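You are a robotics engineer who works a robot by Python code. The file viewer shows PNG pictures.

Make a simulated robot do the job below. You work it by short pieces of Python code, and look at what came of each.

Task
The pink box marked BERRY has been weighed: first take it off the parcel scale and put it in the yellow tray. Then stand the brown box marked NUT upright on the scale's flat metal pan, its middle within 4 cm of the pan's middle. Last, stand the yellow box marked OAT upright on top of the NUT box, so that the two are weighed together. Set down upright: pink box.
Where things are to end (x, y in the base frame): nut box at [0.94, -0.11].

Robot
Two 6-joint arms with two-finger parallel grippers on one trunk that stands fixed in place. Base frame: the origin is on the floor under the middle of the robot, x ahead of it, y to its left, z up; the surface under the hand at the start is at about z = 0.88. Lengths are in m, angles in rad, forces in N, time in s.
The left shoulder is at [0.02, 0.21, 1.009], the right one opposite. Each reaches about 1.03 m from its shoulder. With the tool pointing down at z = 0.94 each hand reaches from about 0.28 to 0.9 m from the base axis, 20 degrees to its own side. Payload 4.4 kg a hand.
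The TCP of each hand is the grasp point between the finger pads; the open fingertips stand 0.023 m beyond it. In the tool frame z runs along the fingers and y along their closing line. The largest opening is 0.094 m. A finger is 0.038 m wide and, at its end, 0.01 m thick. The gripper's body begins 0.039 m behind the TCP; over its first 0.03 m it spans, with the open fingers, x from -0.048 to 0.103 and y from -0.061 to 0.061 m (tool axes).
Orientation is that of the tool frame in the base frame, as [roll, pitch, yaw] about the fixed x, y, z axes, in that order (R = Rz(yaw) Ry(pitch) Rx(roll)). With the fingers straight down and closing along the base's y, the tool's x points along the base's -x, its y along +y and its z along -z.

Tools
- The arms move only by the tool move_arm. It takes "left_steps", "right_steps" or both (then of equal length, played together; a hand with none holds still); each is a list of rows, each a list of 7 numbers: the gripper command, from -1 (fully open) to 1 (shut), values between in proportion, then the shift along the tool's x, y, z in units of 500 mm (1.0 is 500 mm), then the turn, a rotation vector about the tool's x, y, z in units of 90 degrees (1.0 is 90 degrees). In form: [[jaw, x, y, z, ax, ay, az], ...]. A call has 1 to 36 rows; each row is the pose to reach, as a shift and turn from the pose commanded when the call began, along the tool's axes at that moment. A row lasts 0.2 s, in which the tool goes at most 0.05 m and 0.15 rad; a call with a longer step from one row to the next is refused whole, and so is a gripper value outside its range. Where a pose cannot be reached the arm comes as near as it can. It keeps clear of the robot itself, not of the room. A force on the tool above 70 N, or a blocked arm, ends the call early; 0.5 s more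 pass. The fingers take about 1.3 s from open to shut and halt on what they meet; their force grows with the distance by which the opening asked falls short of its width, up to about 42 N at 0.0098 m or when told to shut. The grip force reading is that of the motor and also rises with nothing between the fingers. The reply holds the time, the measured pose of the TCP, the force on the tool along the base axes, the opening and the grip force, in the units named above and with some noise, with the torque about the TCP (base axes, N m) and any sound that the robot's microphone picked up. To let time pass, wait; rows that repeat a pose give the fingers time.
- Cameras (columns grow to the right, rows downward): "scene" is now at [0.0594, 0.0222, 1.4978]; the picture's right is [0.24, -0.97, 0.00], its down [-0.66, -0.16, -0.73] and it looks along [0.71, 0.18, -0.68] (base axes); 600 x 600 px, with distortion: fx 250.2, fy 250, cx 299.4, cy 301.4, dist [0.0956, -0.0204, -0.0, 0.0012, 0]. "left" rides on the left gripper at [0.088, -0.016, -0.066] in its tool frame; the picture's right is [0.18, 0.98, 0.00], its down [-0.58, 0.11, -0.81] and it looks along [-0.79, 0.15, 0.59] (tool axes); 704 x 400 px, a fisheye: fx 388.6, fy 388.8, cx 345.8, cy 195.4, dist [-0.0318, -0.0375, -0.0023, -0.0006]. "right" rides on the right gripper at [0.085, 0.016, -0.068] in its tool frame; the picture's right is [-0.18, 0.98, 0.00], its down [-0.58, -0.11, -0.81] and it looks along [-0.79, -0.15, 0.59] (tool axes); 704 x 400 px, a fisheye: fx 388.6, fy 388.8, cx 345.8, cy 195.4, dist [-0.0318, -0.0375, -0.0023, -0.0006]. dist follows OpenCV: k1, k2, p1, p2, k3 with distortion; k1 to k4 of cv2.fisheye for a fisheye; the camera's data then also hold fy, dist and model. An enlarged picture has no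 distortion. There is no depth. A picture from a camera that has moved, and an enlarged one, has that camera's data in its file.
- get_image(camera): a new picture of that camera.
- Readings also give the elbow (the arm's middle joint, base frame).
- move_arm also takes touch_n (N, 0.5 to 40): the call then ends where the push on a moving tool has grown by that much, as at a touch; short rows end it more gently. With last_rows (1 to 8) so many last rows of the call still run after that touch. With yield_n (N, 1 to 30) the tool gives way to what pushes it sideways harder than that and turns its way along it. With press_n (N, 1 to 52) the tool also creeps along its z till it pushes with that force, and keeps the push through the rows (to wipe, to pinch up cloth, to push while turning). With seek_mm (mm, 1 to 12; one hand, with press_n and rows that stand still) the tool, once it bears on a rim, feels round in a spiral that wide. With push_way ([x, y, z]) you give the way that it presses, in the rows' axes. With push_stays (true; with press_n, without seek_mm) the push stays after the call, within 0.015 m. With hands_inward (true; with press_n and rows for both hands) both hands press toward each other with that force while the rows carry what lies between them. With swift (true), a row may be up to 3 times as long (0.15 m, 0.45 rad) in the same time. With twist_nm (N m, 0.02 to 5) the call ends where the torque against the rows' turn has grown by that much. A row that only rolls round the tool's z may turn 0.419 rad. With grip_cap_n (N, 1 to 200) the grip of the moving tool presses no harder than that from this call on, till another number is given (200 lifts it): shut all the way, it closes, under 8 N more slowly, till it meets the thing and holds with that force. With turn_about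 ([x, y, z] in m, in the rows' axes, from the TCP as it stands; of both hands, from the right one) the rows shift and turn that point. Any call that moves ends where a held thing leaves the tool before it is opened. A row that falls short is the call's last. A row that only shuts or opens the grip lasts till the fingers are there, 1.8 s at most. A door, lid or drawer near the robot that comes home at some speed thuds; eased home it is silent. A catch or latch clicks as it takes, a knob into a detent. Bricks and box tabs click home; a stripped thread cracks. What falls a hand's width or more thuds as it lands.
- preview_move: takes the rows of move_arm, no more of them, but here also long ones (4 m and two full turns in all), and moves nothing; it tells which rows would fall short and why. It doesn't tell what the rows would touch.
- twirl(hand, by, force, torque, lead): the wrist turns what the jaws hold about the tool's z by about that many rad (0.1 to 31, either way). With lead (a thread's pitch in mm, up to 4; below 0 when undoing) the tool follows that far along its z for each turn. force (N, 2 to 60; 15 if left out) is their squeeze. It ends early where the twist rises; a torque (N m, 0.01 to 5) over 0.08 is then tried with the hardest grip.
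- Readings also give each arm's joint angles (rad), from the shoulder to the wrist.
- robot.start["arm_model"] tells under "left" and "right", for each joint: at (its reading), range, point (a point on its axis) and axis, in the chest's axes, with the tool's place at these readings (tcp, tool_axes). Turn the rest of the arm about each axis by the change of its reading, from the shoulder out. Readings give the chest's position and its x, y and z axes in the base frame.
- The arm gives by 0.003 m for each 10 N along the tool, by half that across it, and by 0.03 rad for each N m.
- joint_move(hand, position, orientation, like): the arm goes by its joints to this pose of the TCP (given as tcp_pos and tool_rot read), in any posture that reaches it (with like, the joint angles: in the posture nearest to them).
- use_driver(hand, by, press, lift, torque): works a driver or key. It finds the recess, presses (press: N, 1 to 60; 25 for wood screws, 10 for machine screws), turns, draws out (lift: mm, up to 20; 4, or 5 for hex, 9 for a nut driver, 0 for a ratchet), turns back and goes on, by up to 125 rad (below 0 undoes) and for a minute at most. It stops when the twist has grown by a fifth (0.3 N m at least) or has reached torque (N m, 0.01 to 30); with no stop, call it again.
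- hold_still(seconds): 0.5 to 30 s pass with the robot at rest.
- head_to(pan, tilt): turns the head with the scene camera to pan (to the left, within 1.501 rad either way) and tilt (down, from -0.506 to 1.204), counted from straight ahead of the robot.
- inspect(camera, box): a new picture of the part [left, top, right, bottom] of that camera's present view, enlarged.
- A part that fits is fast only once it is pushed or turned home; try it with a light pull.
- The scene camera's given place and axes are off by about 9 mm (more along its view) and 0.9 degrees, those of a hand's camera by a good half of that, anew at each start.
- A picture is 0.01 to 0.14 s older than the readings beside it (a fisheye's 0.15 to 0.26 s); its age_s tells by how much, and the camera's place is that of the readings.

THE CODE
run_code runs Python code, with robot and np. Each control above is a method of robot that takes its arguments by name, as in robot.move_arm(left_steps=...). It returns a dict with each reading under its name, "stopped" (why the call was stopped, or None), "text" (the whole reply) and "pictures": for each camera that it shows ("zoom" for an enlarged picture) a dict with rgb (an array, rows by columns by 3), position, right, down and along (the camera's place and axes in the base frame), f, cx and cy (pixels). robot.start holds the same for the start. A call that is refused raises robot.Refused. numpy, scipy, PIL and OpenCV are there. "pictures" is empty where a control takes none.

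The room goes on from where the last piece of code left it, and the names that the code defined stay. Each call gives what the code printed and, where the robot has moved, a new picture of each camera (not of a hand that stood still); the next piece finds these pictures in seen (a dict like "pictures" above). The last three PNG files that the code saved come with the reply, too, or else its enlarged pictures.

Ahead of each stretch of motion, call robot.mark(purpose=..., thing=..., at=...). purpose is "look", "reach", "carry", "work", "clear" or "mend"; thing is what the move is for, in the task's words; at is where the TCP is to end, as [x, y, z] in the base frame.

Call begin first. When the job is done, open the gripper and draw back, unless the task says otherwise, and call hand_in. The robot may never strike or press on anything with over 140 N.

Request:
begin()

```text
The code runs in /workdir/runs/start0.
time_s: 0.0
left_tcp_pos: [0.5302, 0.2256, 1.3145]
left_tool_rot: [3.14, 0.001, -3.141]
left_wrist_force: [0.0, 0.5, 0.1]
left_torque: [0.03, -0.01, 0.0]
left_grip_width: 0.094
left_grip_force: 0.0
left_joint angles: [-0.412, 0.243, 0.0, 1.457, -0.319, 1.587, 0.431]
left_elbow: [0.1597, 0.3058, 1.4497]
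right_tcp_pos: [0.5744, -0.2132, 1.2707]
right_tool_rot: [-3.14, 0.0, 3.141]
right_wrist_force: [0.3, 0.0, 0.4]
right_torque: [0.0, -0.01, 0.03]
right_grip_width: 0.0939
right_grip_force: 0.1
right_joint angles: [-0.377, 0.339, 0.0, 1.442, -0.325, 1.499, 0.422]
right_elbow: [0.2004, -0.2872, 1.4349]
chest position: [-0.0005, -0.0009, 1.009]
chest axes: [[1.0, 0.0, 0.0], [0.0, 1.0, 0.0], [0.0, 0.0, 1.0]]
head pan, tilt: [0.243, 0.75]
at 0 s; pictures: scene, right, left
```

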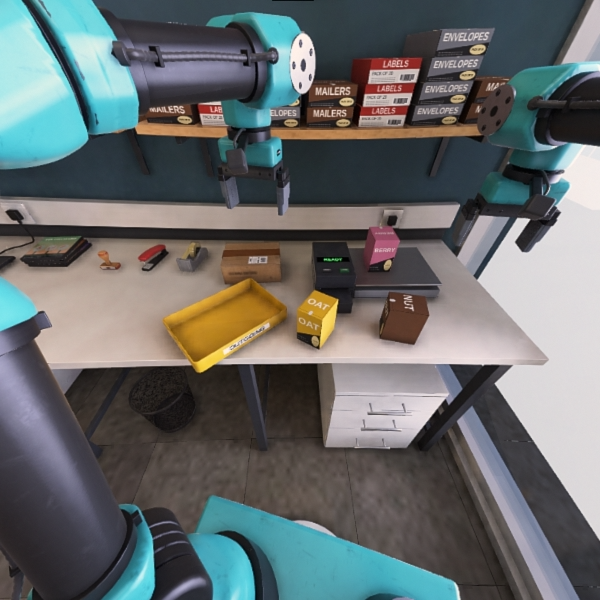

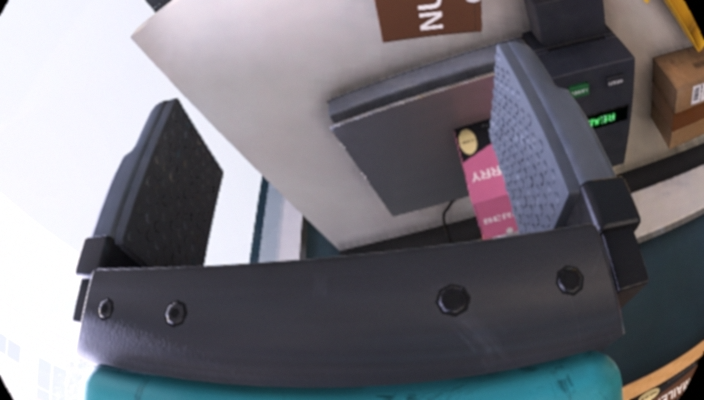

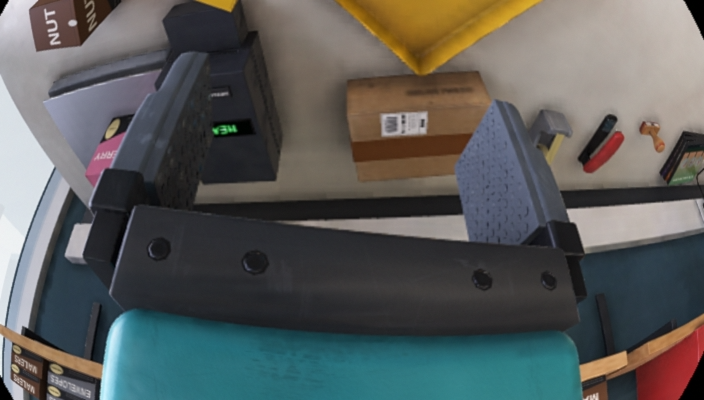

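```python
from PIL import Image
import cv2
print(robot.start.keys())
for k,v in robot.start['pictures'].items():
    print(k,{a:(b if a!='rgb' else b.shape) for a,b in v.items()})
print(robot.start['arm_model'])
Z={}
Z['a']=robot.inspect(camera='scene',box=[280,205,460,385])['pictures']['zoom']
Z['b']=robot.inspect(camera='scene',box=[150,240,310,400])['pictures']['zoom']
print({a:(b if a!='rgb' else b.shape) for a,b in Z['a'].items()})
```

```text
dict_keys(['stopped', 'text', 'time_s', 'left_tcp_pos', 'left_tool_rot', 'left_wrist_force', 'left_torque', 'left_grip_width', 'left_grip_force', 'left_joint angles', 'left_elbow', 'right_tcp_pos', 'right_tool_rot', 'right_wrist_force', 'right_torque', 'right_grip_width', 'right_grip_force', 'right_joint angles', 'right_elbow', 'chest position', 'chest axes', 'head pan, tilt', 'pictures', 'arm_model'])
scene {'position': array([0.0594, 0.0222, 1.4978]), 'right': array([ 0.2407, -0.9706,  0.    ]), 'down': array([-0.6622, -0.1642, -0.7311]), 'along': array([ 0.7096,  0.176 , -0.6823]), 'f': 250.2, 'cx': 299.4, 'cy': 301.4, 'fy': 250.0, 'dist': array([ 0.0956, -0.0204, -0.    ,  0.0012,  0.    ]), 'model': 'radial', 'age_s': 0.129, 'rgb': (600, 600, 3)}
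right {'position': array([ 0.4885, -0.1961,  1.3402]), 'right': array([ 0.1847,  0.9828, -0.0013]), 'down': array([ 0.581 , -0.108 ,  0.8067]), 'along': array([ 0.7926, -0.1497, -0.591 ]), 'f': 388.6, 'cx': 345.8, 'cy': 195.4, 'fy': 388.8, 'dist': array([-0.0318, -0.0375, -0.0023, -0.0006]), 'model': 'fisheye', 'age_s': 0.208, 'rgb': (400, 704, 3)}
left {'position': array([0.4431, 0.2095, 1.3793]), 'right': array([-1.835e-01,  9.830e-01, -7.000e-04]), 'down': array([0.5816, 0.1091, 0.8061]), 'along': array([ 0.7925,  0.1475, -0.5918]), 'f': 388.6, 'cx': 345.8, 'cy': 195.4, 'fy': 388.8, 'dist': array([-0.0318, -0.0375, -0.0023, -0.0006]), 'model': 'fisheye', 'age_s': 0.17, 'rgb': (400, 704, 3)}
{'left': {'at': [-0.41207, 0.24208, 0.0, 1.45735, -0.31957, 1.5865, 0.4304], 'range': [[-2.25147, 2.25147], [-1.46608, 2.05949], [0.0, 0.0], [0.03491, 2.56563], [-2.86234, 2.86234], [-2.00713, 2.00713], [-3.00197, 3.00197]], 'point': [[0.02, 0.1484, -0.1677], [0.02, 0.2096, 0.0], [0.0508, 0.2437, 0.1326], [0.1592, 0.3048, 0.4381], [0.2717, 0.2673, 0.4789], [0.53, 0.2264, 0.4828], [0.53, 0.2264, 0.4128]], 'axis': [[0.0, 0.3429, 0.9394], [0.4006, 0.8607, -0.3142], [0.0, 0.0, 0.0], [0.4006, 0.8607, -0.3142], [-0.9087, 0.4172, -0.0157], [0.4172, 0.9088, -0.0001], [0.0, 0.0001, 1.0]], 'slides': [False, False, False, False, False, False, False], 'tcp': [0.53, 0.2264, 0.3058], 'tool_axes': [[-1.0, 0.0, 0.0], [0.0, 1.0, -0.0001], [0.0, -0.0001, -1.0]]}, 'right': {'at': [-0.37664, 0.3379, 0.0, 1.44199, -0.32533, 1.49906, 0.42272], 'range': [[-2.25147, 2.25147], [-1.46608, 2.05949], [0.0, 0.0], [0.03491, 2.56563], [-2.86234, 2.86234], [-2.00713, 2.00713], [-3.00197, 3.00197]], 'point': [[0.02, -0.1484, -0.1677], [0.02, -0.2096, 0.0], [0.0633, -0.2389, 0.1302], [0.2001, -0.2893, 0.4261], [0.3159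, -0.2516, 0.4563], [0.574, -0.2129, 0.4383], [0.574, -0.2129, 0.3683]], 'axis': [[0.0, 0.3429, -0.9394], [-0.3678, 0.8735, 0.3189], [0.0, 0.0, 0.0], [-0.3678, 0.8735, 0.3189], [0.9096, 0.4092, -0.0717], [-0.4103, 0.912, 0.0001], [0.0, 0.0001, -1.0]], 'slides': [False, False, False, False, False, False, False], 'tcp': [0.574, -0.2129, 0.2613], 'tool_axes': [[-1.0, 0.0, 0.0], [0.0, 1.0, 0.0001], [0.0, 0.0001, -1.0]]}}
{'position': array([0.0594, 0.0222, 1.4978]), 'right': array([ 0.2407, -0.9706,  0.    ]), 'down': array([-0.6622, -0.1642, -0.7311]), 'along': array([ 0.7096,  0.176 , -0.6823]), 'f': 843.6, 'cx': 71.3, 'cy': 320.6, 'age_s': 0.129, 'rgb': (600, 600, 3)}
at 0 s; pictures: 002_zoom.png, 003_zoom.png
```

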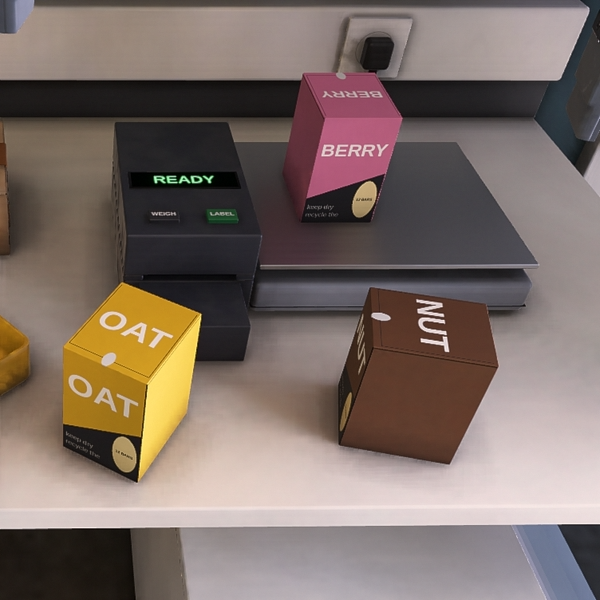

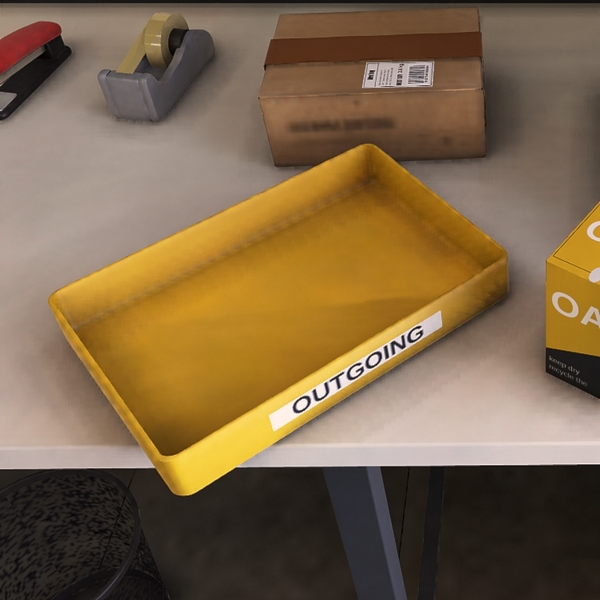

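```python
Z['berry']=robot.inspect(camera='scene',box=[345,205,445,305])['pictures']['zoom']
Z['nut']=robot.inspect(camera='scene',box=[355,265,455,365])['pictures']['zoom']
Z['oat']=robot.inspect(camera='scene',box=[270,265,370,365])['pictures']['zoom']
```

```text
at 0 s; pictures: 004_zoom.png, 005_zoom.png, 006_zoom.png
```

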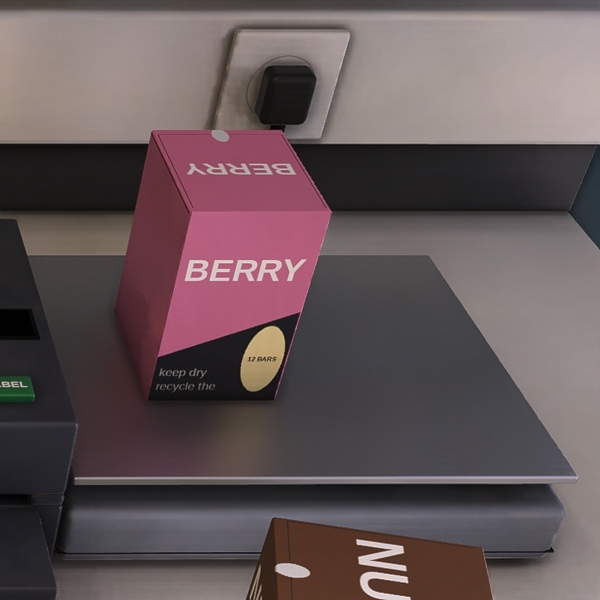

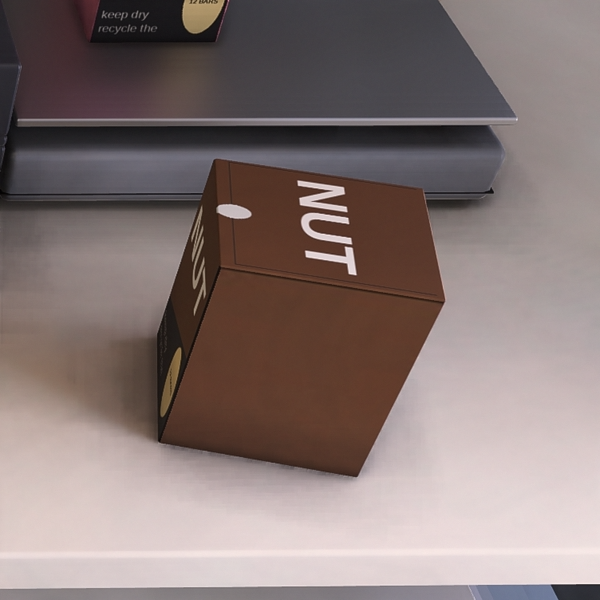

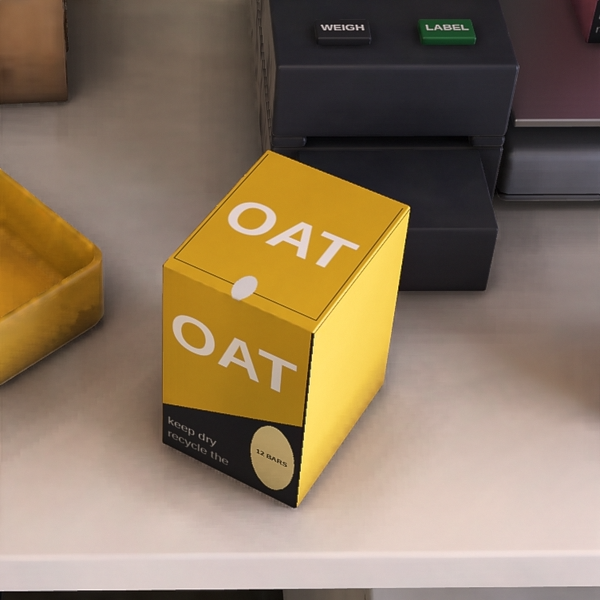

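```python
Z['r1']=robot.inspect(camera='right',box=[310,0,570,260])['pictures']['zoom']
Z['l1']=robot.inspect(camera='left',box=[10,0,230,220])['pictures']['zoom']
Z['l2']=robot.inspect(camera='left',box=[310,0,560,200])['pictures']['zoom']
for k in ['r1','l1','l2']: print({a:(b if a!='rgb' else b.shape) for a,b in Z[k].items()})
```

```text
{'position': array([ 0.4885, -0.1961,  1.3402]), 'right': array([ 0.1847,  0.9828, -0.0013]), 'down': array([ 0.581 , -0.108 ,  0.8067]), 'along': array([ 0.7926, -0.1497, -0.591 ]), 'f': 810.6, 'cx': 82.8, 'cy': 543.8, 'age_s': 0.208, 'rgb': (704, 704, 3)}
{'position': array([0.4431, 0.2095, 1.3793]), 'right': array([-1.835e-01,  9.830e-01, -7.000e-04]), 'down': array([0.5816, 0.1091, 0.8061]), 'along': array([ 0.7925,  0.1475, -0.5918]), 'f': 484.4, 'cx': 853.4, 'cy': 577.1, 'age_s': 0.17, 'rgb': (704, 704, 3)}
{'position': array([0.4431, 0.2095, 1.3793]), 'right': array([-1.835e-01,  9.830e-01, -7.000e-04]), 'down': array([0.5816, 0.1091, 0.8061]), 'along': array([ 0.7925,  0.1475, -0.5918]), 'f': 858.2, 'cx': 87.6, 'cy': 627.2, 'age_s': 0.17, 'rgb': (704, 704, 3)}
at 0 s; pictures: 007_zoom.png, 008_zoom.png, 009_zoom.png
```

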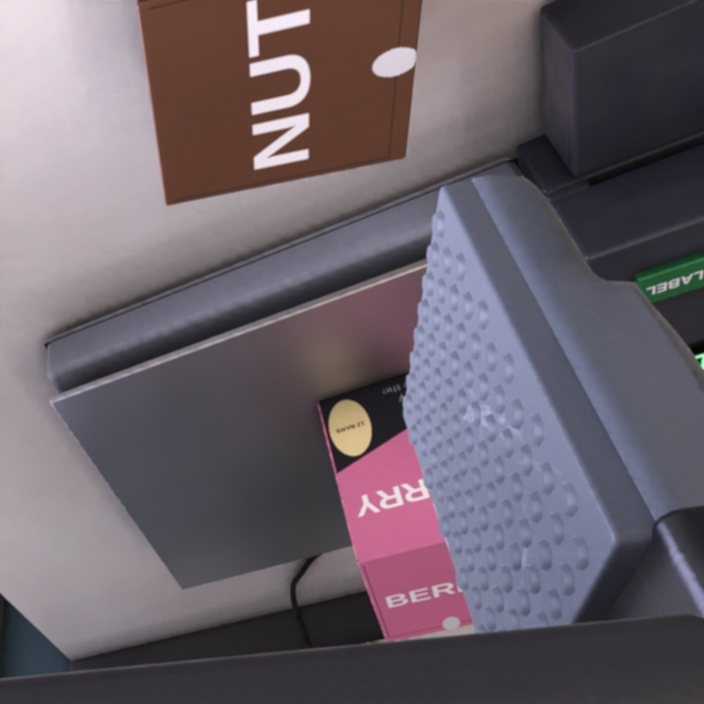

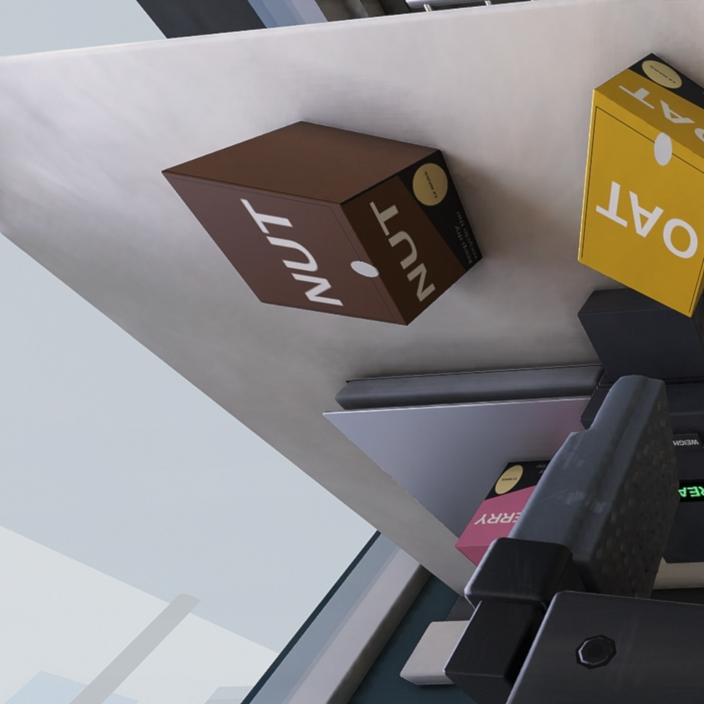

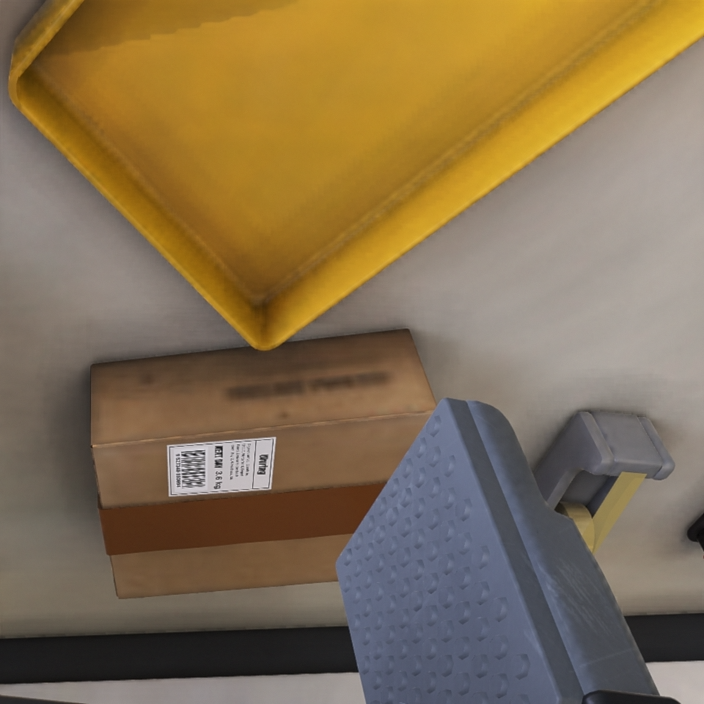

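```python
from scipy.spatial.transform import Rotation as Rot
np.set_printoptions(precision=4,suppress=True)
def ray(p,uv):
    d=p['along']+p['right']*(uv[0]-p['cx'])/p['f']+p['down']*(uv[1]-p['cy'])/p['f']
    return p['position'],d/np.linalg.norm(d)
def onz(p,uv,z):
    o,d=ray(p,uv); return o+d*(z-o[2])/d[2]
def tri(*obs):
    A=np.zeros((3,3));b=np.zeros(3)
    for k,uv in obs:
        o,d=ray(Z[k],uv);M=np.eye(3)-np.outer(d,d);A+=M;b+=M@o
    X=np.linalg.solve(A,b)
    e=[np.linalg.norm(np.cross(X-ray(Z[k],uv)[0],ray(Z[k],uv)[1])) for k,uv in obs]
    return X,np.array(e)
O={
'nut_t_FL':[('nut',(218,265)),('l1',(341,204))],
'nut_t_FR':[('nut',(445,303)),('l1',(162,172))],
'nut_t_BL':[('nut',(215,158)),('l1',(407,325)),('r1',(405,157))],
'nut_t_BR':[('nut',(424,188)),('l1',(262,302)),('r1',(167,205))],
'nut_b_FL':[('nut',(159,442)),('l1',(441,150))],
'nut_b_FR':[('nut',(357,477)),('l1',(302,122))],
'pan_FR':[('berry',(578,479)),('l1',(324,413)),('r1',(52,403))],
'pan_BR':[('berry',(429,256)),('r1',(183,588))],
'ber_b_FR':[('berry',(276,400)),('r1',(318,402)),('l1',(506,462))],
'ber_t_FR':[('berry',(332,211)),('r1',(358,563)),('l1',(456,546))],
'oat_t_FR':[('oat',(313,334)),('l1',(594,90))],
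'oat_t_BR':[('oat',(410,208)),('l1',(579,261))],
'oat_t_BL':[('oat',(269,151)),('l1',(691,317))],
'oat_b_FR':[('oat',(297,508)),('l1',(652,54))],
'tray_far':[('b',(368,144)),('l2',(264,349))],
'card_bR':[('b',(485,157)),('l2',(91,366))],
'card_bL':[('b',(274,166)),('l2',(409,329))],
}
for k,v in O.items(): print(k,*tri(*v))
```

```text
nut_t_FL [ 0.6157 -0.1032  0.9917] [0.0004 0.0004]
nut_t_FR [ 0.6184 -0.2061  0.9891] [0.0001 0.0001]
nut_t_BL [ 0.6908 -0.0978  0.9994] [0.0046 0.0007 0.0042]
nut_t_BR [ 0.6961 -0.2     0.9951] [0.0037 0.0014 0.0044]
nut_b_FL [ 0.6174 -0.1048  0.8578] [0.0004 0.0004]
nut_b_FR [ 0.619  -0.2059  0.8573] [0.0003 0.0003]
pan_FR [ 0.8615 -0.2925  0.9297] [0.0057 0.0034 0.009 ]
pan_BR [ 1.0953 -0.2242  0.9378] [0.0094 0.0094]
ber_b_FR [ 0.8836 -0.1165  0.9417] [0.0069 0.0078 0.0009]
ber_t_FR [ 0.8845 -0.1154  1.0698] [0.0063 0.0085 0.0034]
oat_t_FR [0.5277 0.0743 0.9903] [0.0004 0.0004]
oat_t_BR [0.6227 0.0426 0.9906] [0.0003 0.0003]
oat_t_BL [0.6477 0.1189 0.9916] [0.0006 0.0006]
oat_b_FR [0.5289 0.0745 0.8565] [0.0006 0.0006]
tray_far [0.7544 0.3862 0.9081] [0.0034 0.0034]
card_bR [0.8225 0.2859 0.8592] [0.0037 0.0037]
card_bL [0.7561 0.5014 0.8545] [0.0043 0.0043]
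at 0 s; pictures: none, as the robot has not moved
```

```python
Z['lh']=robot.inspect(camera='scene',box=[190,100,320,230])['pictures']['zoom']
Z['rh']=robot.inspect(camera='scene',box=[440,130,590,280])['pictures']['zoom']
Z['pr']=robot.inspect(camera='scene',box=[290,225,390,325])['pictures']['zoom']
```

```text
at 0 s; pictures: 010_zoom.png, 011_zoom.png, 012_zoom.png
```

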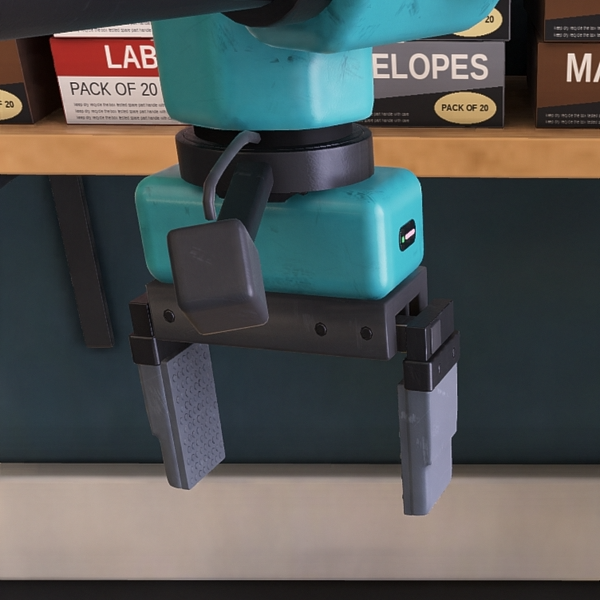

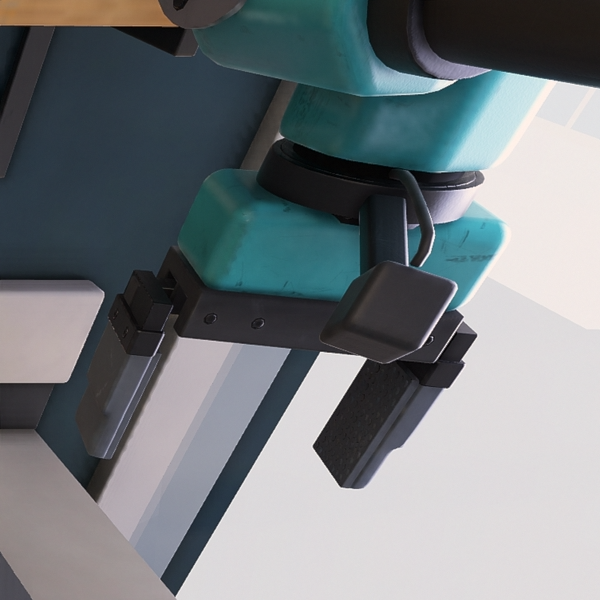

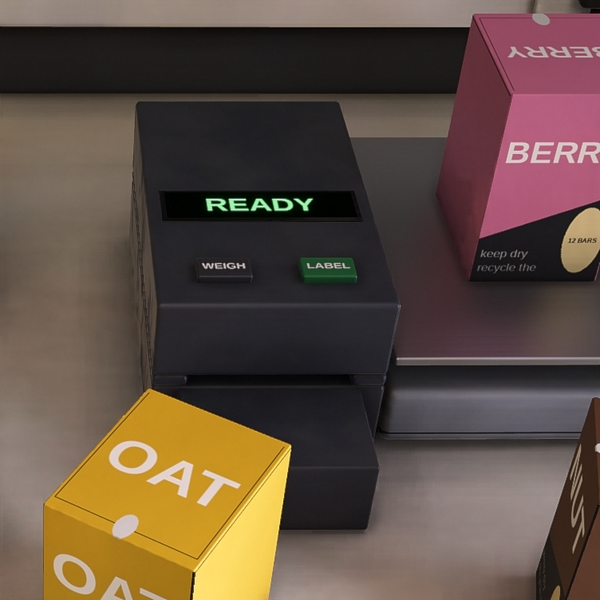

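```python
def proj(p,X):
    v=np.array(X)-p['position']; return np.array([p['cx']+p['f']*(v@p['right'])/(v@p['along']),p['cy']+p['f']*(v@p['down'])/(v@p['along'])])
S=robot.start
for h,k in (('left','lh'),('right','rh')):
    t=np.array(S[h+'_tcp_pos'])
    for sy in (1,-1):
        for sx in (-1,1):
            print(h,sy,sx,proj(Z[k],t+[sx*.019,sy*.047,-.023]),proj(Z[k],t+[sx*.019,sy*.057,-.023]))
Z['r2']=robot.inspect(camera='right',box=[90,0,350,260])['pictures']['zoom']
Z['r3']=robot.inspect(camera='right',box=[480,0,700,220])['pictures']['zoom']
Z['l3']=robot.inspect(camera='left',box=[130,0,350,220])['pictures']['zoom']
for h,k,sy in (('left','l2',1),('left','l3',-1),('right','r1',1),('right','r2',-1)):
    t=np.array(S[h+'_tcp_pos'])
    for sx in (-1,1):
        print(h,k,sy,sx,proj(Z[k],t+[sx*.019,sy*.047,-.023]),proj(Z[k],t+[sx*.019,sy*.057,-.023]))
```

```text
left 1 -1 [191.0892 474.8095] [169.6374 472.5288]
left 1 1 [227.1708 441.5061] [206.6831 439.4502]
left -1 -1 [400.2854 497.0512] [423.3766 499.5062]
left -1 1 [426.589 461.517] [448.559  463.7216]
right 1 -1 [107.9627 435.9979] [ 84.7975 433.3587]
right 1 1 [ 92.6406 397.5216] [ 70.7329 395.1503]
right -1 -1 [334.1441 461.7676] [359.1407 464.6155]
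right -1 1 [306.1137 420.6276] [329.6582 423.1761]
left l2 1 -1 [456.9291 446.3469] [524.5432 456.6549]
left l2 1 1 [339.238  614.3073] [394.1664 620.8137]
left l3 -1 -1 [289.3532 305.8121] [189.4874 290.5874]
left l3 -1 1 [331.0512 540.711 ] [254.7907 531.6777]
right r1 1 -1 [411.5623 237.674 ] [494.7198 224.5622]
right r1 1 1 [379.9679 441.0454] [443.7691 433.2384]
right r2 -1 -1 [376.0658 359.5676] [318.8416 368.5904]
right r2 -1 1 [476.455  507.6048] [429.7962 513.3143]
at 0 s; pictures: 013_zoom.png, 014_zoom.png, 015_zoom.png
```

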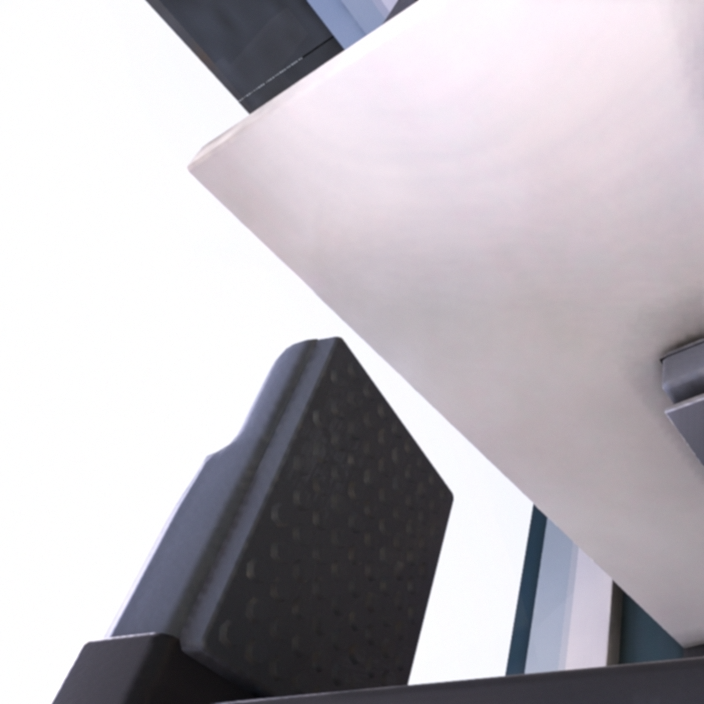

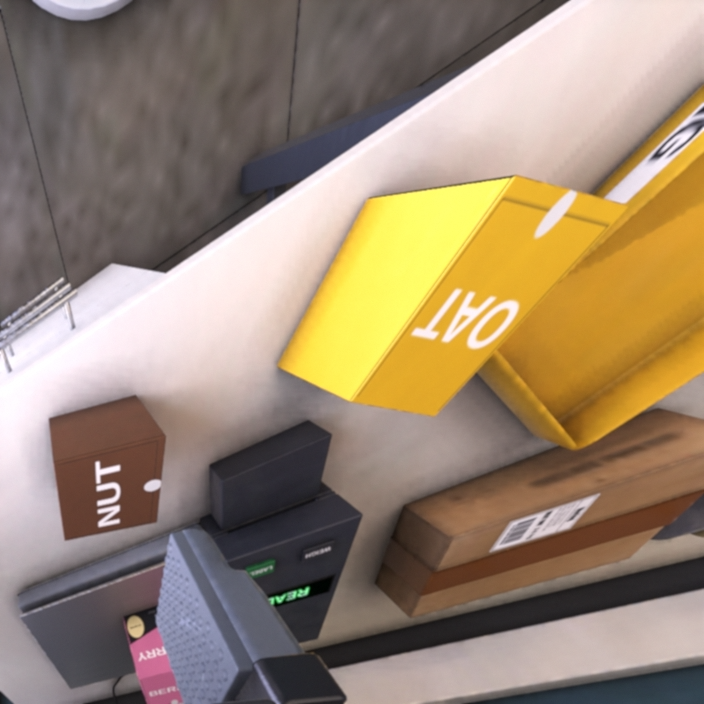

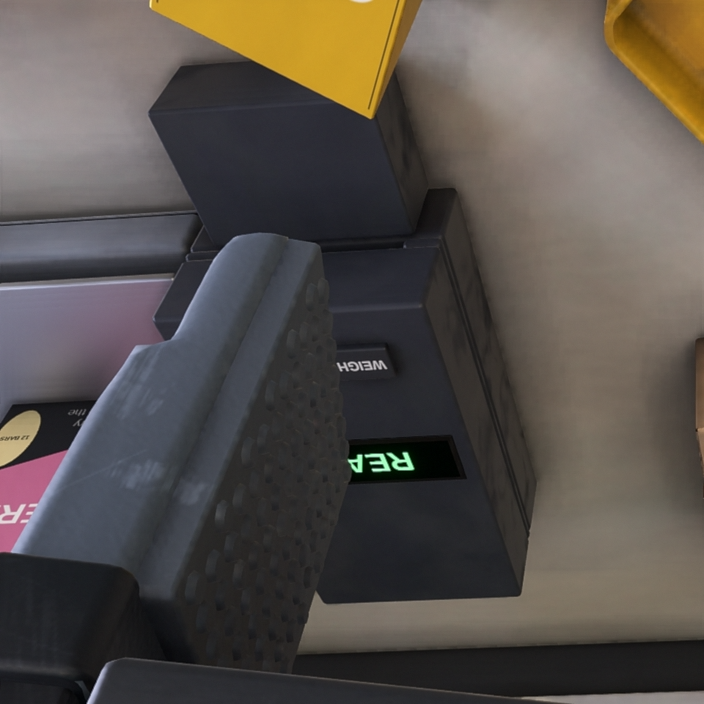

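```python
from scipy.optimize import least_squares
def Rz(a): return Rot.from_euler('z',a).as_matrix()
def Rof(rpy): return Rot.from_euler('xyz',rpy).as_matrix()
CAM={k:'scene' for k in ['a','b','berry','nut','oat','lh','rh','pr']}
CAM.update({k:'left' for k in ['l1','l2','l3']});CAM.update({k:'right' for k in ['r1','r2','r3']})
def corr(p,c):
    B=np.array([p['right'],p['down'],p['along']]).T
    B2=B@Rot.from_rotvec(c[3:]).as_matrix()
    q=dict(p);q['position']=p['position']+B@c[:3];q['right'],q['down'],q['along']=B2.T
    return q
# box corner: (a along the long axis, b along short axis (left +), top)
def corner(bx,a,b,t):
    x,y,z,yaw,L,W,H=bx
    return np.array([x,y,z])+Rz(yaw)@np.array([a*L/2,b*W/2,t*H])
BO={'nut':[('nut',(218,265),(1,1,1)),('l1',(341,204),(1,1,1)),('r3',(166,435),(1,1,1)),
 ('nut',(445,303),(-1,1,1)),('l1',(162,172),(-1,1,1)),('r3',(54,461),(-1,1,1)),
 ('nut',(215,158),(1,-1,1)),('l1',(407,325),(1,-1,1)),('r1',(405,157),(1,-1,1)),
 ('nut',(424,188),(-1,-1,1)),('l1',(262,302),(-1,-1,1)),('r1',(167,205),(-1,-1,1)),
 ('nut',(159,442),(1,1,0)),('l1',(441,150),(1,1,0)),('r3',(136,396),(1,1,0)),
 ('nut',(357,477),(-1,1,0)),('l1',(302,122),(-1,1,0)),('r3',(49,419),(-1,1,0)),('l1',(482,258),(1,-1,0))],
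'oat':[('oat',(313,334),(-1,-1,1)),('l1',(594,90),(-1,-1,1)),('r3',(513,176),(-1,-1,1)),
 ('oat',(410,208),(1,-1,1)),('l1',(579,261),(1,-1,1)),('r3',(351,402),(1,-1,1)),
 ('oat',(269,151),(1,1,1)),('l1',(691,317),(1,1,1)),('r3',(436,416),(1,1,1)),('l3',(372,119),(1,1,1)),
 ('oat',(163,264),(-1,1,1)),('r3',(628,205),(-1,1,1)),
 ('oat',(297,508),(-1,-1,0)),('l1',(652,54),(-1,-1,0)),('r3',(367,198),(-1,-1,0)),
 ('oat',(163,442),(-1,1,0)),('oat',(383,383),(1,-1,0)),('r3',(278,366),(1,-1,0))],
'berry':[('berry',(276,400),(-1,-1,0)),('r1',(318,402),(-1,-1,0)),('l1',(506,462),(-1,-1,0)),
 ('berry',(332,211),(-1,-1,1)),('r1',(358,563),(-1,-1,1)),('l1',(456,546),(-1,-1,1)),
 ('berry',(190,211),(-1,1,1)),('berry',(149,400),(-1,1,0)),('berry',(151,130),(1,1,1)),('berry',(283,130),(1,-1,1)),('berry',(114,315),(1,1,0))]}
FREE={'pan_FR':O['pan_FR'],'pan_BR':O['pan_BR'],'card_bR':O['card_bR']+[('r3',(406,504))],'card_bL':O['card_bL']+[('r3',(659,409))],
 'tray_far':O['tray_far']+[('r3',(577,449))],
 'pr_FL':[('pr',(159,305)),('l3',(424,306)),('r3',(361,515))],'pr_BL':[('pr',(136,102)),('l3',(520,595)),('r3',(318,638))],
 'pr_FR':[('pr',(400,305)),('l3',(154,320))]}
FING=[('left','lh',(190,488),(-1,1)),('left','lh',(225,458),(1,1)),('left','lh',(403,513),(-1,-1)),
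('right','rh',(342,486),(-1,-1)),('right','rh',(313,446),(1,-1)),('right','rh',(111,458),(-1,1)),
('left','l2',(444,398),(-1,1)),('left','l2',(335,565),(1,1)),('left','l3',(321,243),(-1,-1)),('left','l3',(350,478),(1,-1)),
('right','r1',(440,187),(-1,1)),('right','r1',(403,410),(1,1)),('right','r2',(340,336),(-1,-1)),('right','r2',(454,496),(1,-1))]
cams=['scene','left','right'];boxes=['nut','oat','berry']
def unpack(x):
    C={c:x[6*i:6*i+6] for i,c in enumerate(cams)}
    Bx={b:x[18+7*i:25+7*i] for i,b in enumerate(boxes)}
    F=x[39:42]
    P={k:x[42+3*i:45+3*i] for i,k in enumerate(FREE)}
    return C,Bx,F,P
def res(x,verbose=False):
    C,Bx,F,P=unpack(x);Q={k:corr(Z[k],C[CAM[k]]) for k in CAM};r=[]
    for b in boxes:
        for k,uv,c in BO[b]:
            e=proj(Q[k],corner(Bx[b],*c))-uv;r+=list(e/1.5)
            if verbose and np.abs(e).max()>2.5: print(b,k,uv,e)
    for n,ob in FREE.items():
        for k,uv in ob:
            e=proj(Q[k],P[n])-uv;r+=list(e/2.5)
            if verbose and np.abs(e).max()>2.5: print(n,k,uv,e)
    for h,k,uv,(sx,sy) in FING:
        X=np.array(S[h+'_tcp_pos'])+Rof(S[h+'_tool_rot'])@np.array([-sx*F[0],sy*F[1],F[2]])
        e=proj(Q[k],X)-uv;r+=list(e/(2.5 if CAM[k]=='scene' else 4))
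        if verbose: print(h,k,uv,e)
    for c in cams:
        s=1 if c=='scene' else .55
        r+=list(C[c][:3]/(np.array([.006,.006,.009])*s))+list(C[c][3:]/(.011*s))
    r+=list((F-[.019,.047,.023])/[.001,.0007,.001])
    r+=[(Bx['nut'][2]-Bx['oat'][2])/.0005,(P['card_bR'][2]-Bx['oat'][2])/.002,(P['card_bL'][2]-Bx['oat'][2])/.002,(P['pan_FR'][2]-Bx['berry'][2])/.001,(P['pan_BR'][2]-Bx['berry'][2])/.001]
    return np.array(r)
x0=np.r_[np.zeros(18),[.655,-.152,.87,np.pi/2,.1,.077,.13],[.588,.097,.87,-.32,.1,.077,.13],[.93,-.065,.93,.24,.1,.077,.13],[.019,.047,.023],np.concatenate([tri(*v)[0] for v in FREE.values()])]
sol=least_squares(res,x0,x_scale=.01)
C,Bx,F,P=unpack(sol.x);res(sol.x,True)
sd=np.sqrt(np.diag(np.linalg.inv(sol.jac.T@sol.jac)))
print(sol.cost,len(sol.fun));print(C,F)
for b in boxes: print(b,Bx[b],np.degrees(Bx[b][3]),unpack(sd)[1][b])
for k in P: print(k,P[k])
```

```text
berry l1 (506, 462) [2.6793 0.3668]
left lh (190, 488) [-0.8712  1.2881]
left lh (225, 458) [-0.1854 -1.4412]
left lh (403, 513) [-0.6249  1.1811]
right rh (342, 486) [-0.7179 -0.4195]
right rh (313, 446) [ 0.1652 -1.3077]
right rh (111, 458) [ 0.6952 -0.3541]
left l2 (444, 398) [-1.0545  0.6012]
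left l2 (335, 565) [-0.1733 -0.7591]
left l3 (321, 243) [-0.4191  2.2227]
left l3 (350, 478) [ 0.2694 -1.4668]
right r1 (440, 187) [ 0.1299 -1.3066]
right r1 (403, 410) [-0.207   3.5125]
right r2 (340, 336) [-0.1033 -0.638 ]
right r2 (454, 496) [-0.0541 -0.4754]
29.62410204949922 194
{'scene': array([-0.0019, -0.0047,  0.0062,  0.0078,  0.0048, -0.0066]), 'left': array([-0.0014,  0.009 , -0.0064,  0.0032,  0.0058, -0.0068]), 'right': array([ 0.0015,  0.0022,  0.0105,  0.0061, -0.0071,  0.0081])} [0.0185 0.0475 0.0238]
nut [ 0.6566 -0.1494  0.879   1.5868  0.099   0.0791  0.1284] 90.9187100328553 [0.0013 0.0006 0.0021 0.004  0.0005 0.0005 0.0008]
oat [ 0.5864  0.0966  0.8789 -0.3147  0.0988  0.0791  0.1284] -18.03336193296684 [0.0011 0.0005 0.0021 0.004  0.0004 0.0005 0.0009]
berry [ 0.9281 -0.0662  0.9452  0.2677  0.0976  0.0798  0.1294] 15.33670428071973 [0.0025 0.001  0.0025 0.0073 0.0014 0.0007 0.0009]
pan_FR [ 0.8578 -0.2879  0.9449]
pan_BR [ 1.0956 -0.2249  0.9452]
card_bR [0.8147 0.2827 0.8794]
card_bL [0.7454 0.4895 0.8786]
tray_far [0.75   0.3814 0.9236]
pr_FL [0.7451 0.1321 0.9851]
pr_BL [0.9621 0.1902 0.9867]
pr_FR [0.7784 0.0006 0.986 ]
at 0 s; pictures: none, as the robot has not moved
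```

```python
Z['sh']=robot.inspect(camera='scene',box=[290,90,490,290])['pictures']['zoom'];CAM['sh']='scene'
Z['l4']=robot.inspect(camera='left',box=[0,240,160,400])['pictures']['zoom'];CAM['l4']='left'
Z['r4']=robot.inspect(camera='right',box=[564,260,704,400])['pictures']['zoom'];CAM['r4']='right'
Q={k:corr(Z[k],C[CAM[k]]) for k in CAM}
print('tray rim');
for uv in [(368,142),(511,252),(166,464),(46,296)]: print(onz(Q['b'],uv,.9236))
print('tray floor',onz(Q['b'],(371,178),.883),onz(Q['l2'],(262,306),.883),onz(Q['b'],(185,496),.879))
print('pan',onz(Q['berry'],(76,479),.945),onz(Q['berry'],(28,256),.945))
print('printer',onz(Q['pr'],(338,102),.986))
print('table back',onz(Q['berry'],(570,212),.879),onz(Q['berry'],(20,212),.879))
```

```text
tray rim
[0.7541 0.3841 0.9236]
[0.6378 0.2031 0.9236]
[0.3702 0.3787 0.9236]
[0.4911 0.5611 0.9236]
tray floor [0.7472 0.3834 0.883 ] [0.7449 0.383  0.883 ] [0.3726 0.378  0.879 ]
pan [ 0.7821 -0.0045  0.945 ] [1.024 0.048 0.945]
printer [0.9982 0.0594 0.986 ]
table back [ 1.3217 -0.3728  0.879 ] [1.2061 0.0641 0.879 ]
at 0 s; pictures: 016_zoom.png, 017_zoom.png, 018_zoom.png
```

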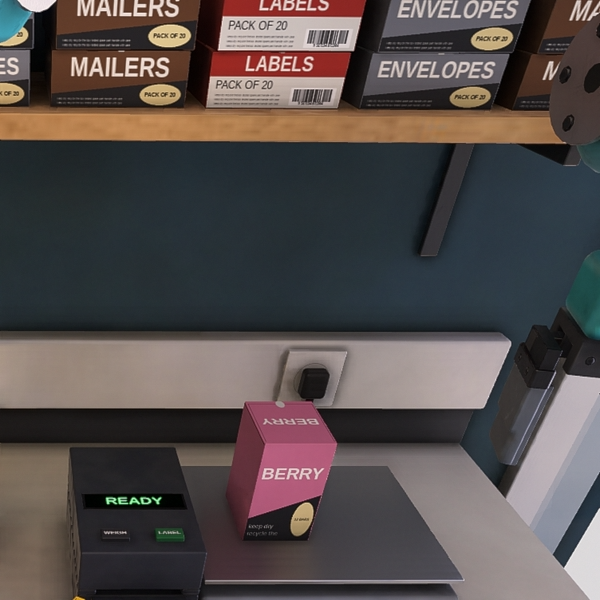

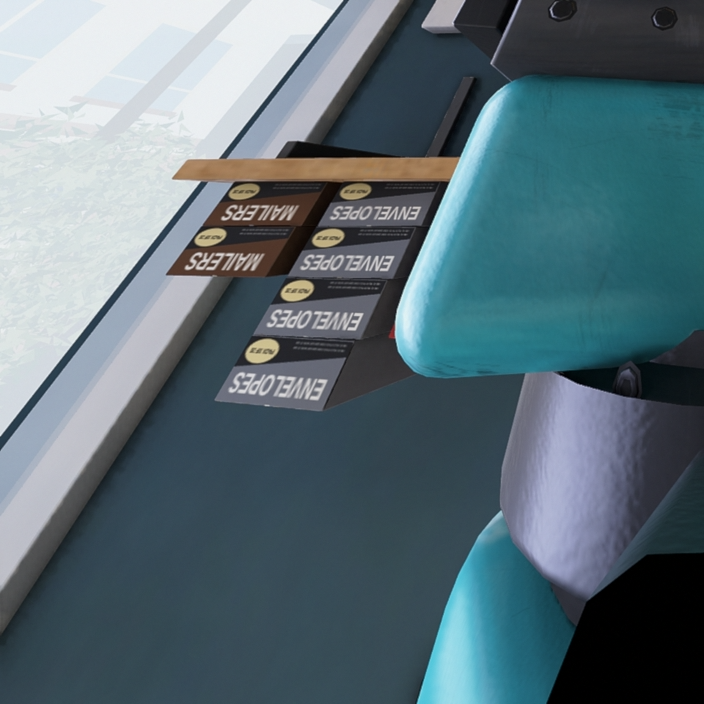

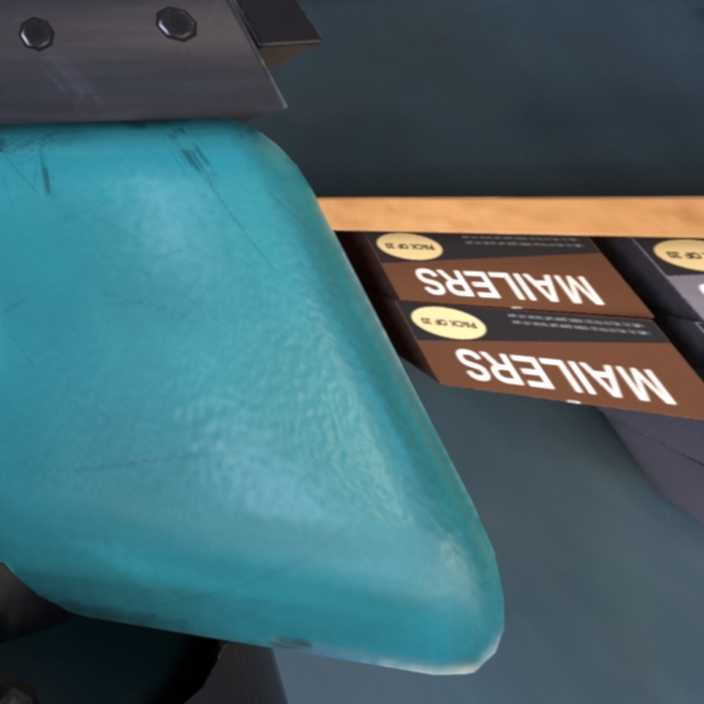

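```python
def triq(*obs):
    A=np.zeros((3,3));b=np.zeros(3)
    for k,uv in obs:
        o,d=ray(Q[k],uv);M=np.eye(3)-np.outer(d,d);A+=M;b+=M@o
    return np.linalg.solve(A,b)
print('shelf things',triq(('sh',(470,97)),('l4',(357,191))),triq(('sh',(161,96)),('r4',(410,247))))
AM=S['arm_model'];CH=np.array(S['chest position'])
def fk(h,q):
    m=AM[h];R=np.eye(3);t=np.zeros(3);pts=[]
    for i in range(7):
        ax=np.array(m['axis'][i]);p=np.array(m['point'][i]);pts.append(R@p+t+CH)
        Ri=Rot.from_rotvec(ax*(q[i]-m['at'][i])).as_matrix()
        t=t+R@(p-Ri@p);R=R@Ri
    return R@np.array(m['tcp'])+t+CH,R@np.array(m['tool_axes']).T,np.array(pts)
def ik(h,p,R,q0=None):
    m=AM[h];q0=np.array(m['at'] if q0 is None else q0,float);idx=[0,1,3,4,5,6]
    lo=np.array(m['range'])[idx,0];hi=np.array(m['range'])[idx,1]
    def f(x):
        q=np.zeros(7);q[idx]=x;a,b,_=fk(h,q)
        return np.r_[a-p,.3*Rot.from_matrix(R.T@b).as_rotvec()]
    s=least_squares(f,np.clip(q0[idx],lo+1e-4,hi-1e-4),bounds=(lo,hi));q=np.zeros(7);q[idx]=s.x
    return q,np.linalg.norm(s.fun)
RD=np.diag([-1.,1,-1])
def RT(head,tilt): return Rz(np.radians(head))@Rot.from_euler('y',-np.radians(tilt)).as_matrix()@RD
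def gp(c,zb,head,a,b):
    u=Rz(np.radians(head))[:,0];return np.array([c[0],c[1],zb+.1285-b])-u*(.0495-a)
def chk(n,h,c,zb,head,tilt,a=.024,b=.021):
    p=gp(c,zb,head,a,b);q,e=ik(h,p,RT(head,tilt));pts=fk(h,q)[2]
    print(n,h,head,tilt,p,'q',q.round(2),'err %.4f'%e,'elbow',pts[3].round(2),'wrist',pts[5].round(2))
for t in (35,45,55,65):
    chk('berry','left',Bx['berry'],.945,15,t)
    chk('berry','right',Bx['berry'],.945,15,t)
    chk('tray','left',(.6,.36),.883,0,t)
    chk('nut','right',Bx['nut'],.879,91,t)
    chk('nutP','right',(.94,-.11),.945,15,t)
    chk('oat','right',Bx['oat'],.879,-18,t)
    chk('oat','left',Bx['oat'],.879,-18,t)
    chk('oatP','right',(.94,-.11),1.095,15,t)
    chk('oatP','left',(.94,-.11),1.095,15,t)
    print()
```

```text
shelf things [ 1.0499 -0.1687  1.3687] [0.9698 0.1198 1.3685]
berry left 15 35 [ 0.9034 -0.0728  1.0525] q [-0.48  1.4   0.    0.33 -0.77  1.13  0.87] err 0.0111 elbow [0.43 0.02 1.12] wrist [ 0.79 -0.09  1.19]
berry right 15 35 [ 0.9034 -0.0728  1.0525] q [-0.29  1.06  0.    0.85 -0.45  0.75  0.18] err 0.0000 elbow [ 0.43 -0.16  1.23] wrist [ 0.81 -0.1   1.2 ]
tray left 0 35 [0.5745 0.36   0.9905] q [ 0.33  0.32  0.    2.24 -2.48  0.13  2.01] err 0.0000 elbow [0.19 0.41 1.39] wrist [0.47 0.36 1.14]
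nut right 91 35 [ 0.657  -0.1749  0.9865] q [-0.07  0.68  0.    1.52  0.32  0.96 -1.7 ] err 0.0000 elbow [ 0.34 -0.3   1.34] wrist [ 0.66 -0.28  1.13]
nutP right 15 35 [ 0.9154 -0.1166  1.0525] q [-0.24  1.07  0.    0.77 -0.39  0.79  0.08] err 0.0000 elbow [ 0.44 -0.18  1.22] wrist [ 0.82 -0.14  1.2 ]
oat right -18 35 [0.5621 0.1045 0.9865] q [-0.71  0.76  0.    2.05 -1.41  0.78  2.19] err 0.0000 elbow [ 0.29 -0.1   1.38] wrist [0.47 0.14 1.13]
oat left -18 35 [0.5621 0.1045 0.9865] q [-0.13  0.45  0.    2.33 -2.38  0.27  2.05] err 0.0000 elbow [0.26 0.32 1.4 ] wrist [0.47 0.14 1.13]
oatP right 15 35 [ 0.9154 -0.1166  1.2025] q [-0.31  1.14  0.    0.26 -0.33  1.2  -0.03] err 0.0184 elbow [ 0.44 -0.14  1.2 ] wrist [ 0.8  -0.14  1.34]
oatP left 15 35 [ 0.9154 -0.1166  1.2025] q [-0.57  1.27  0.    0.33 -0.78  1.19  0.85] err 0.0719 elbow [0.41 0.01 1.19] wrist [ 0.75 -0.11  1.31]

berry left 15 45 [ 0.9034 -0.0728  1.0525] q [-0.48  1.27  0.    0.7  -1.05  0.91  1.17] err 0.0000 elbow [0.43 0.05 1.17] wrist [ 0.78 -0.11  1.18]
berry right 15 45 [ 0.9034 -0.0728  1.0525] q [-0.27  0.98  0.    1.09 -0.65  0.43  0.38] err 0.0000 elbow [ 0.42 -0.18  1.26] wrist [ 0.78 -0.11  1.18]
tray left 0 45 [0.5745 0.36   0.9905] q [ 0.19  0.34  0.    2.    1.24 -0.11 -1.62] err 0.0000 elbow [0.21 0.39 1.4 ] wrist [0.45 0.36 1.12]
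nut right 91 45 [ 0.657  -0.1749  0.9865] q [-0.02  0.69  0.    1.48  0.51  1.03 -1.85] err 0.0000 elbow [ 0.35 -0.32  1.32] wrist [ 0.66 -0.3   1.11]
nutP right 15 45 [ 0.9154 -0.1166  1.0525] q [-0.23  0.99  0.    1.02 -0.52  0.46  0.21] err 0.0000 elbow [ 0.42 -0.2   1.25] wrist [ 0.79 -0.15  1.18]
oat right -18 45 [0.5621 0.1045 0.9865] q [-0.7   0.78  0.    2.1  -1.65  0.89  2.4 ] err 0.0000 elbow [ 0.29 -0.1   1.37] wrist [0.44 0.14 1.11]
oat left -18 45 [0.5621 0.1045 0.9865] q [-0.08  0.46  0.    2.32 -2.86  0.39  2.48] err 0.0049 elbow [0.26 0.33 1.39] wrist [0.44 0.14 1.11]
oatP right 15 45 [ 0.9154 -0.1166  1.2025] q [-0.3   1.02  0.    0.54 -0.35  0.9   0.02] err 0.0000 elbow [ 0.42 -0.17  1.25] wrist [ 0.79 -0.15  1.33]
oatP left 15 45 [ 0.9154 -0.1166  1.2025] q [-0.57  1.29  0.    0.35 -0.92  1.09  0.93] err 0.0503 elbow [0.41 0.01 1.18] wrist [ 0.75 -0.13  1.3 ]

berry left 15 55 [ 0.9034 -0.0728  1.0525] q [-0.45  1.2   0.    0.94 -1.43  0.79  1.53] err 0.0000 elbow [0.42 0.07 1.2 ] wrist [ 0.76 -0.11  1.15]
berry right 15 55 [ 0.9034 -0.0728  1.0525] q [-0.18  0.93  0.    1.32 -1.65  0.14  1.33] err 0.0000 elbow [ 0.41 -0.23  1.27] wrist [ 0.76 -0.11  1.15]
tray left 0 55 [0.5745 0.36   0.9905] q [ 0.11  0.34  0.    2.21  0.26 -0.43 -0.59] err 0.0000 elbow [0.22 0.38 1.4 ] wrist [0.43 0.36 1.09]
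nut right 91 55 [ 0.657  -0.1749  0.9865] q [ 0.03  0.72  0.    1.45  0.69  1.12 -1.98] err 0.0000 elbow [ 0.36 -0.33  1.31] wrist [ 0.66 -0.32  1.09]
nutP right 15 55 [ 0.9154 -0.1166  1.0525] q [-0.16  0.93  0.    1.27 -1.31  0.13  0.97] err 0.0000 elbow [ 0.41 -0.24  1.26] wrist [ 0.78 -0.15  1.15]
oat right -18 55 [0.5621 0.1045 0.9865] q [-0.7   0.81  0.    2.14 -1.83  1.04  2.56] err 0.0000 elbow [ 0.3  -0.09  1.37] wrist [0.42 0.15 1.09]
oat left -18 55 [0.5621 0.1045 0.9865] q [-0.35  0.49  0.    2.25  0.48 -0.53 -0.66] err 0.0000 elbow [0.26 0.26 1.41] wrist [0.42 0.15 1.09]
oatP right 15 55 [ 0.9154 -0.1166  1.2025] q [-0.28  0.9   0.    0.87 -0.45  0.53  0.14] err 0.0000 elbow [ 0.4  -0.2   1.29] wrist [ 0.78 -0.15  1.3 ]
oatP left 15 55 [ 0.9154 -0.1166  1.2025] q [-0.57  1.31  0.    0.37 -1.09  1.    1.03] err 0.0301 elbow [0.41 0.   1.17] wrist [ 0.75 -0.14  1.29]

berry left 15 65 [ 0.9034 -0.0728  1.0525] q [-0.42  1.17  0.    1.07 -1.79  0.79  1.84] err 0.0000 elbow [0.43 0.09 1.21] wrist [ 0.75 -0.11  1.13]
berry right 15 65 [ 0.9034 -0.0728  1.0525] q [-0.1   0.95  0.    1.09  2.62 -0.03 -3.  ] err 0.0022 elbow [ 0.42 -0.26  1.25] wrist [ 0.75 -0.11  1.13]
tray left 0 65 [0.5745 0.36   0.9905] q [ 0.13  0.37  0.    2.31  0.04 -0.71 -0.4 ] err 0.0000 elbow [0.23 0.38 1.39] wrist [0.41 0.36 1.07]
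nut right 91 65 [ 0.657  -0.1749  0.9865] q [ 0.08  0.75  0.    1.43  0.85  1.22 -2.08] err 0.0000 elbow [ 0.37 -0.34  1.29] wrist [ 0.66 -0.34  1.06]
nutP right 15 65 [ 0.9154 -0.1166  1.0525] q [-0.18  0.94  0.    1.13  0.22 -0.02 -0.56] err 0.0266 elbow [ 0.41 -0.22  1.26] wrist [ 0.76 -0.18  1.11]
oat right -18 65 [0.5621 0.1045 0.9865] q [-0.69  0.85  0.    2.17 -1.96  1.21  2.67] err 0.0000 elbow [ 0.31 -0.08  1.35] wrist [0.41 0.15 1.06]
oat left -18 65 [0.5621 0.1045 0.9865] q [-0.35  0.53  0.    2.35  0.26 -0.8  -0.46] err 0.0000 elbow [0.28 0.25 1.4 ] wrist [0.41 0.15 1.06]
oatP right 15 65 [ 0.9154 -0.1166  1.2025] q [-0.25  0.83  0.    1.12 -0.87  0.19  0.56] err 0.0000 elbow [ 0.38 -0.22  1.31] wrist [ 0.76 -0.16  1.28]
oatP left 15 65 [ 0.9154 -0.1166  1.2025] q [-0.55  1.34  0.    0.38 -1.29  0.92  1.16] err 0.0121 elbow [0.41 0.   1.16] wrist [ 0.75 -0.15  1.27]
at 0 s; pictures: none, as the robot has not moved
```

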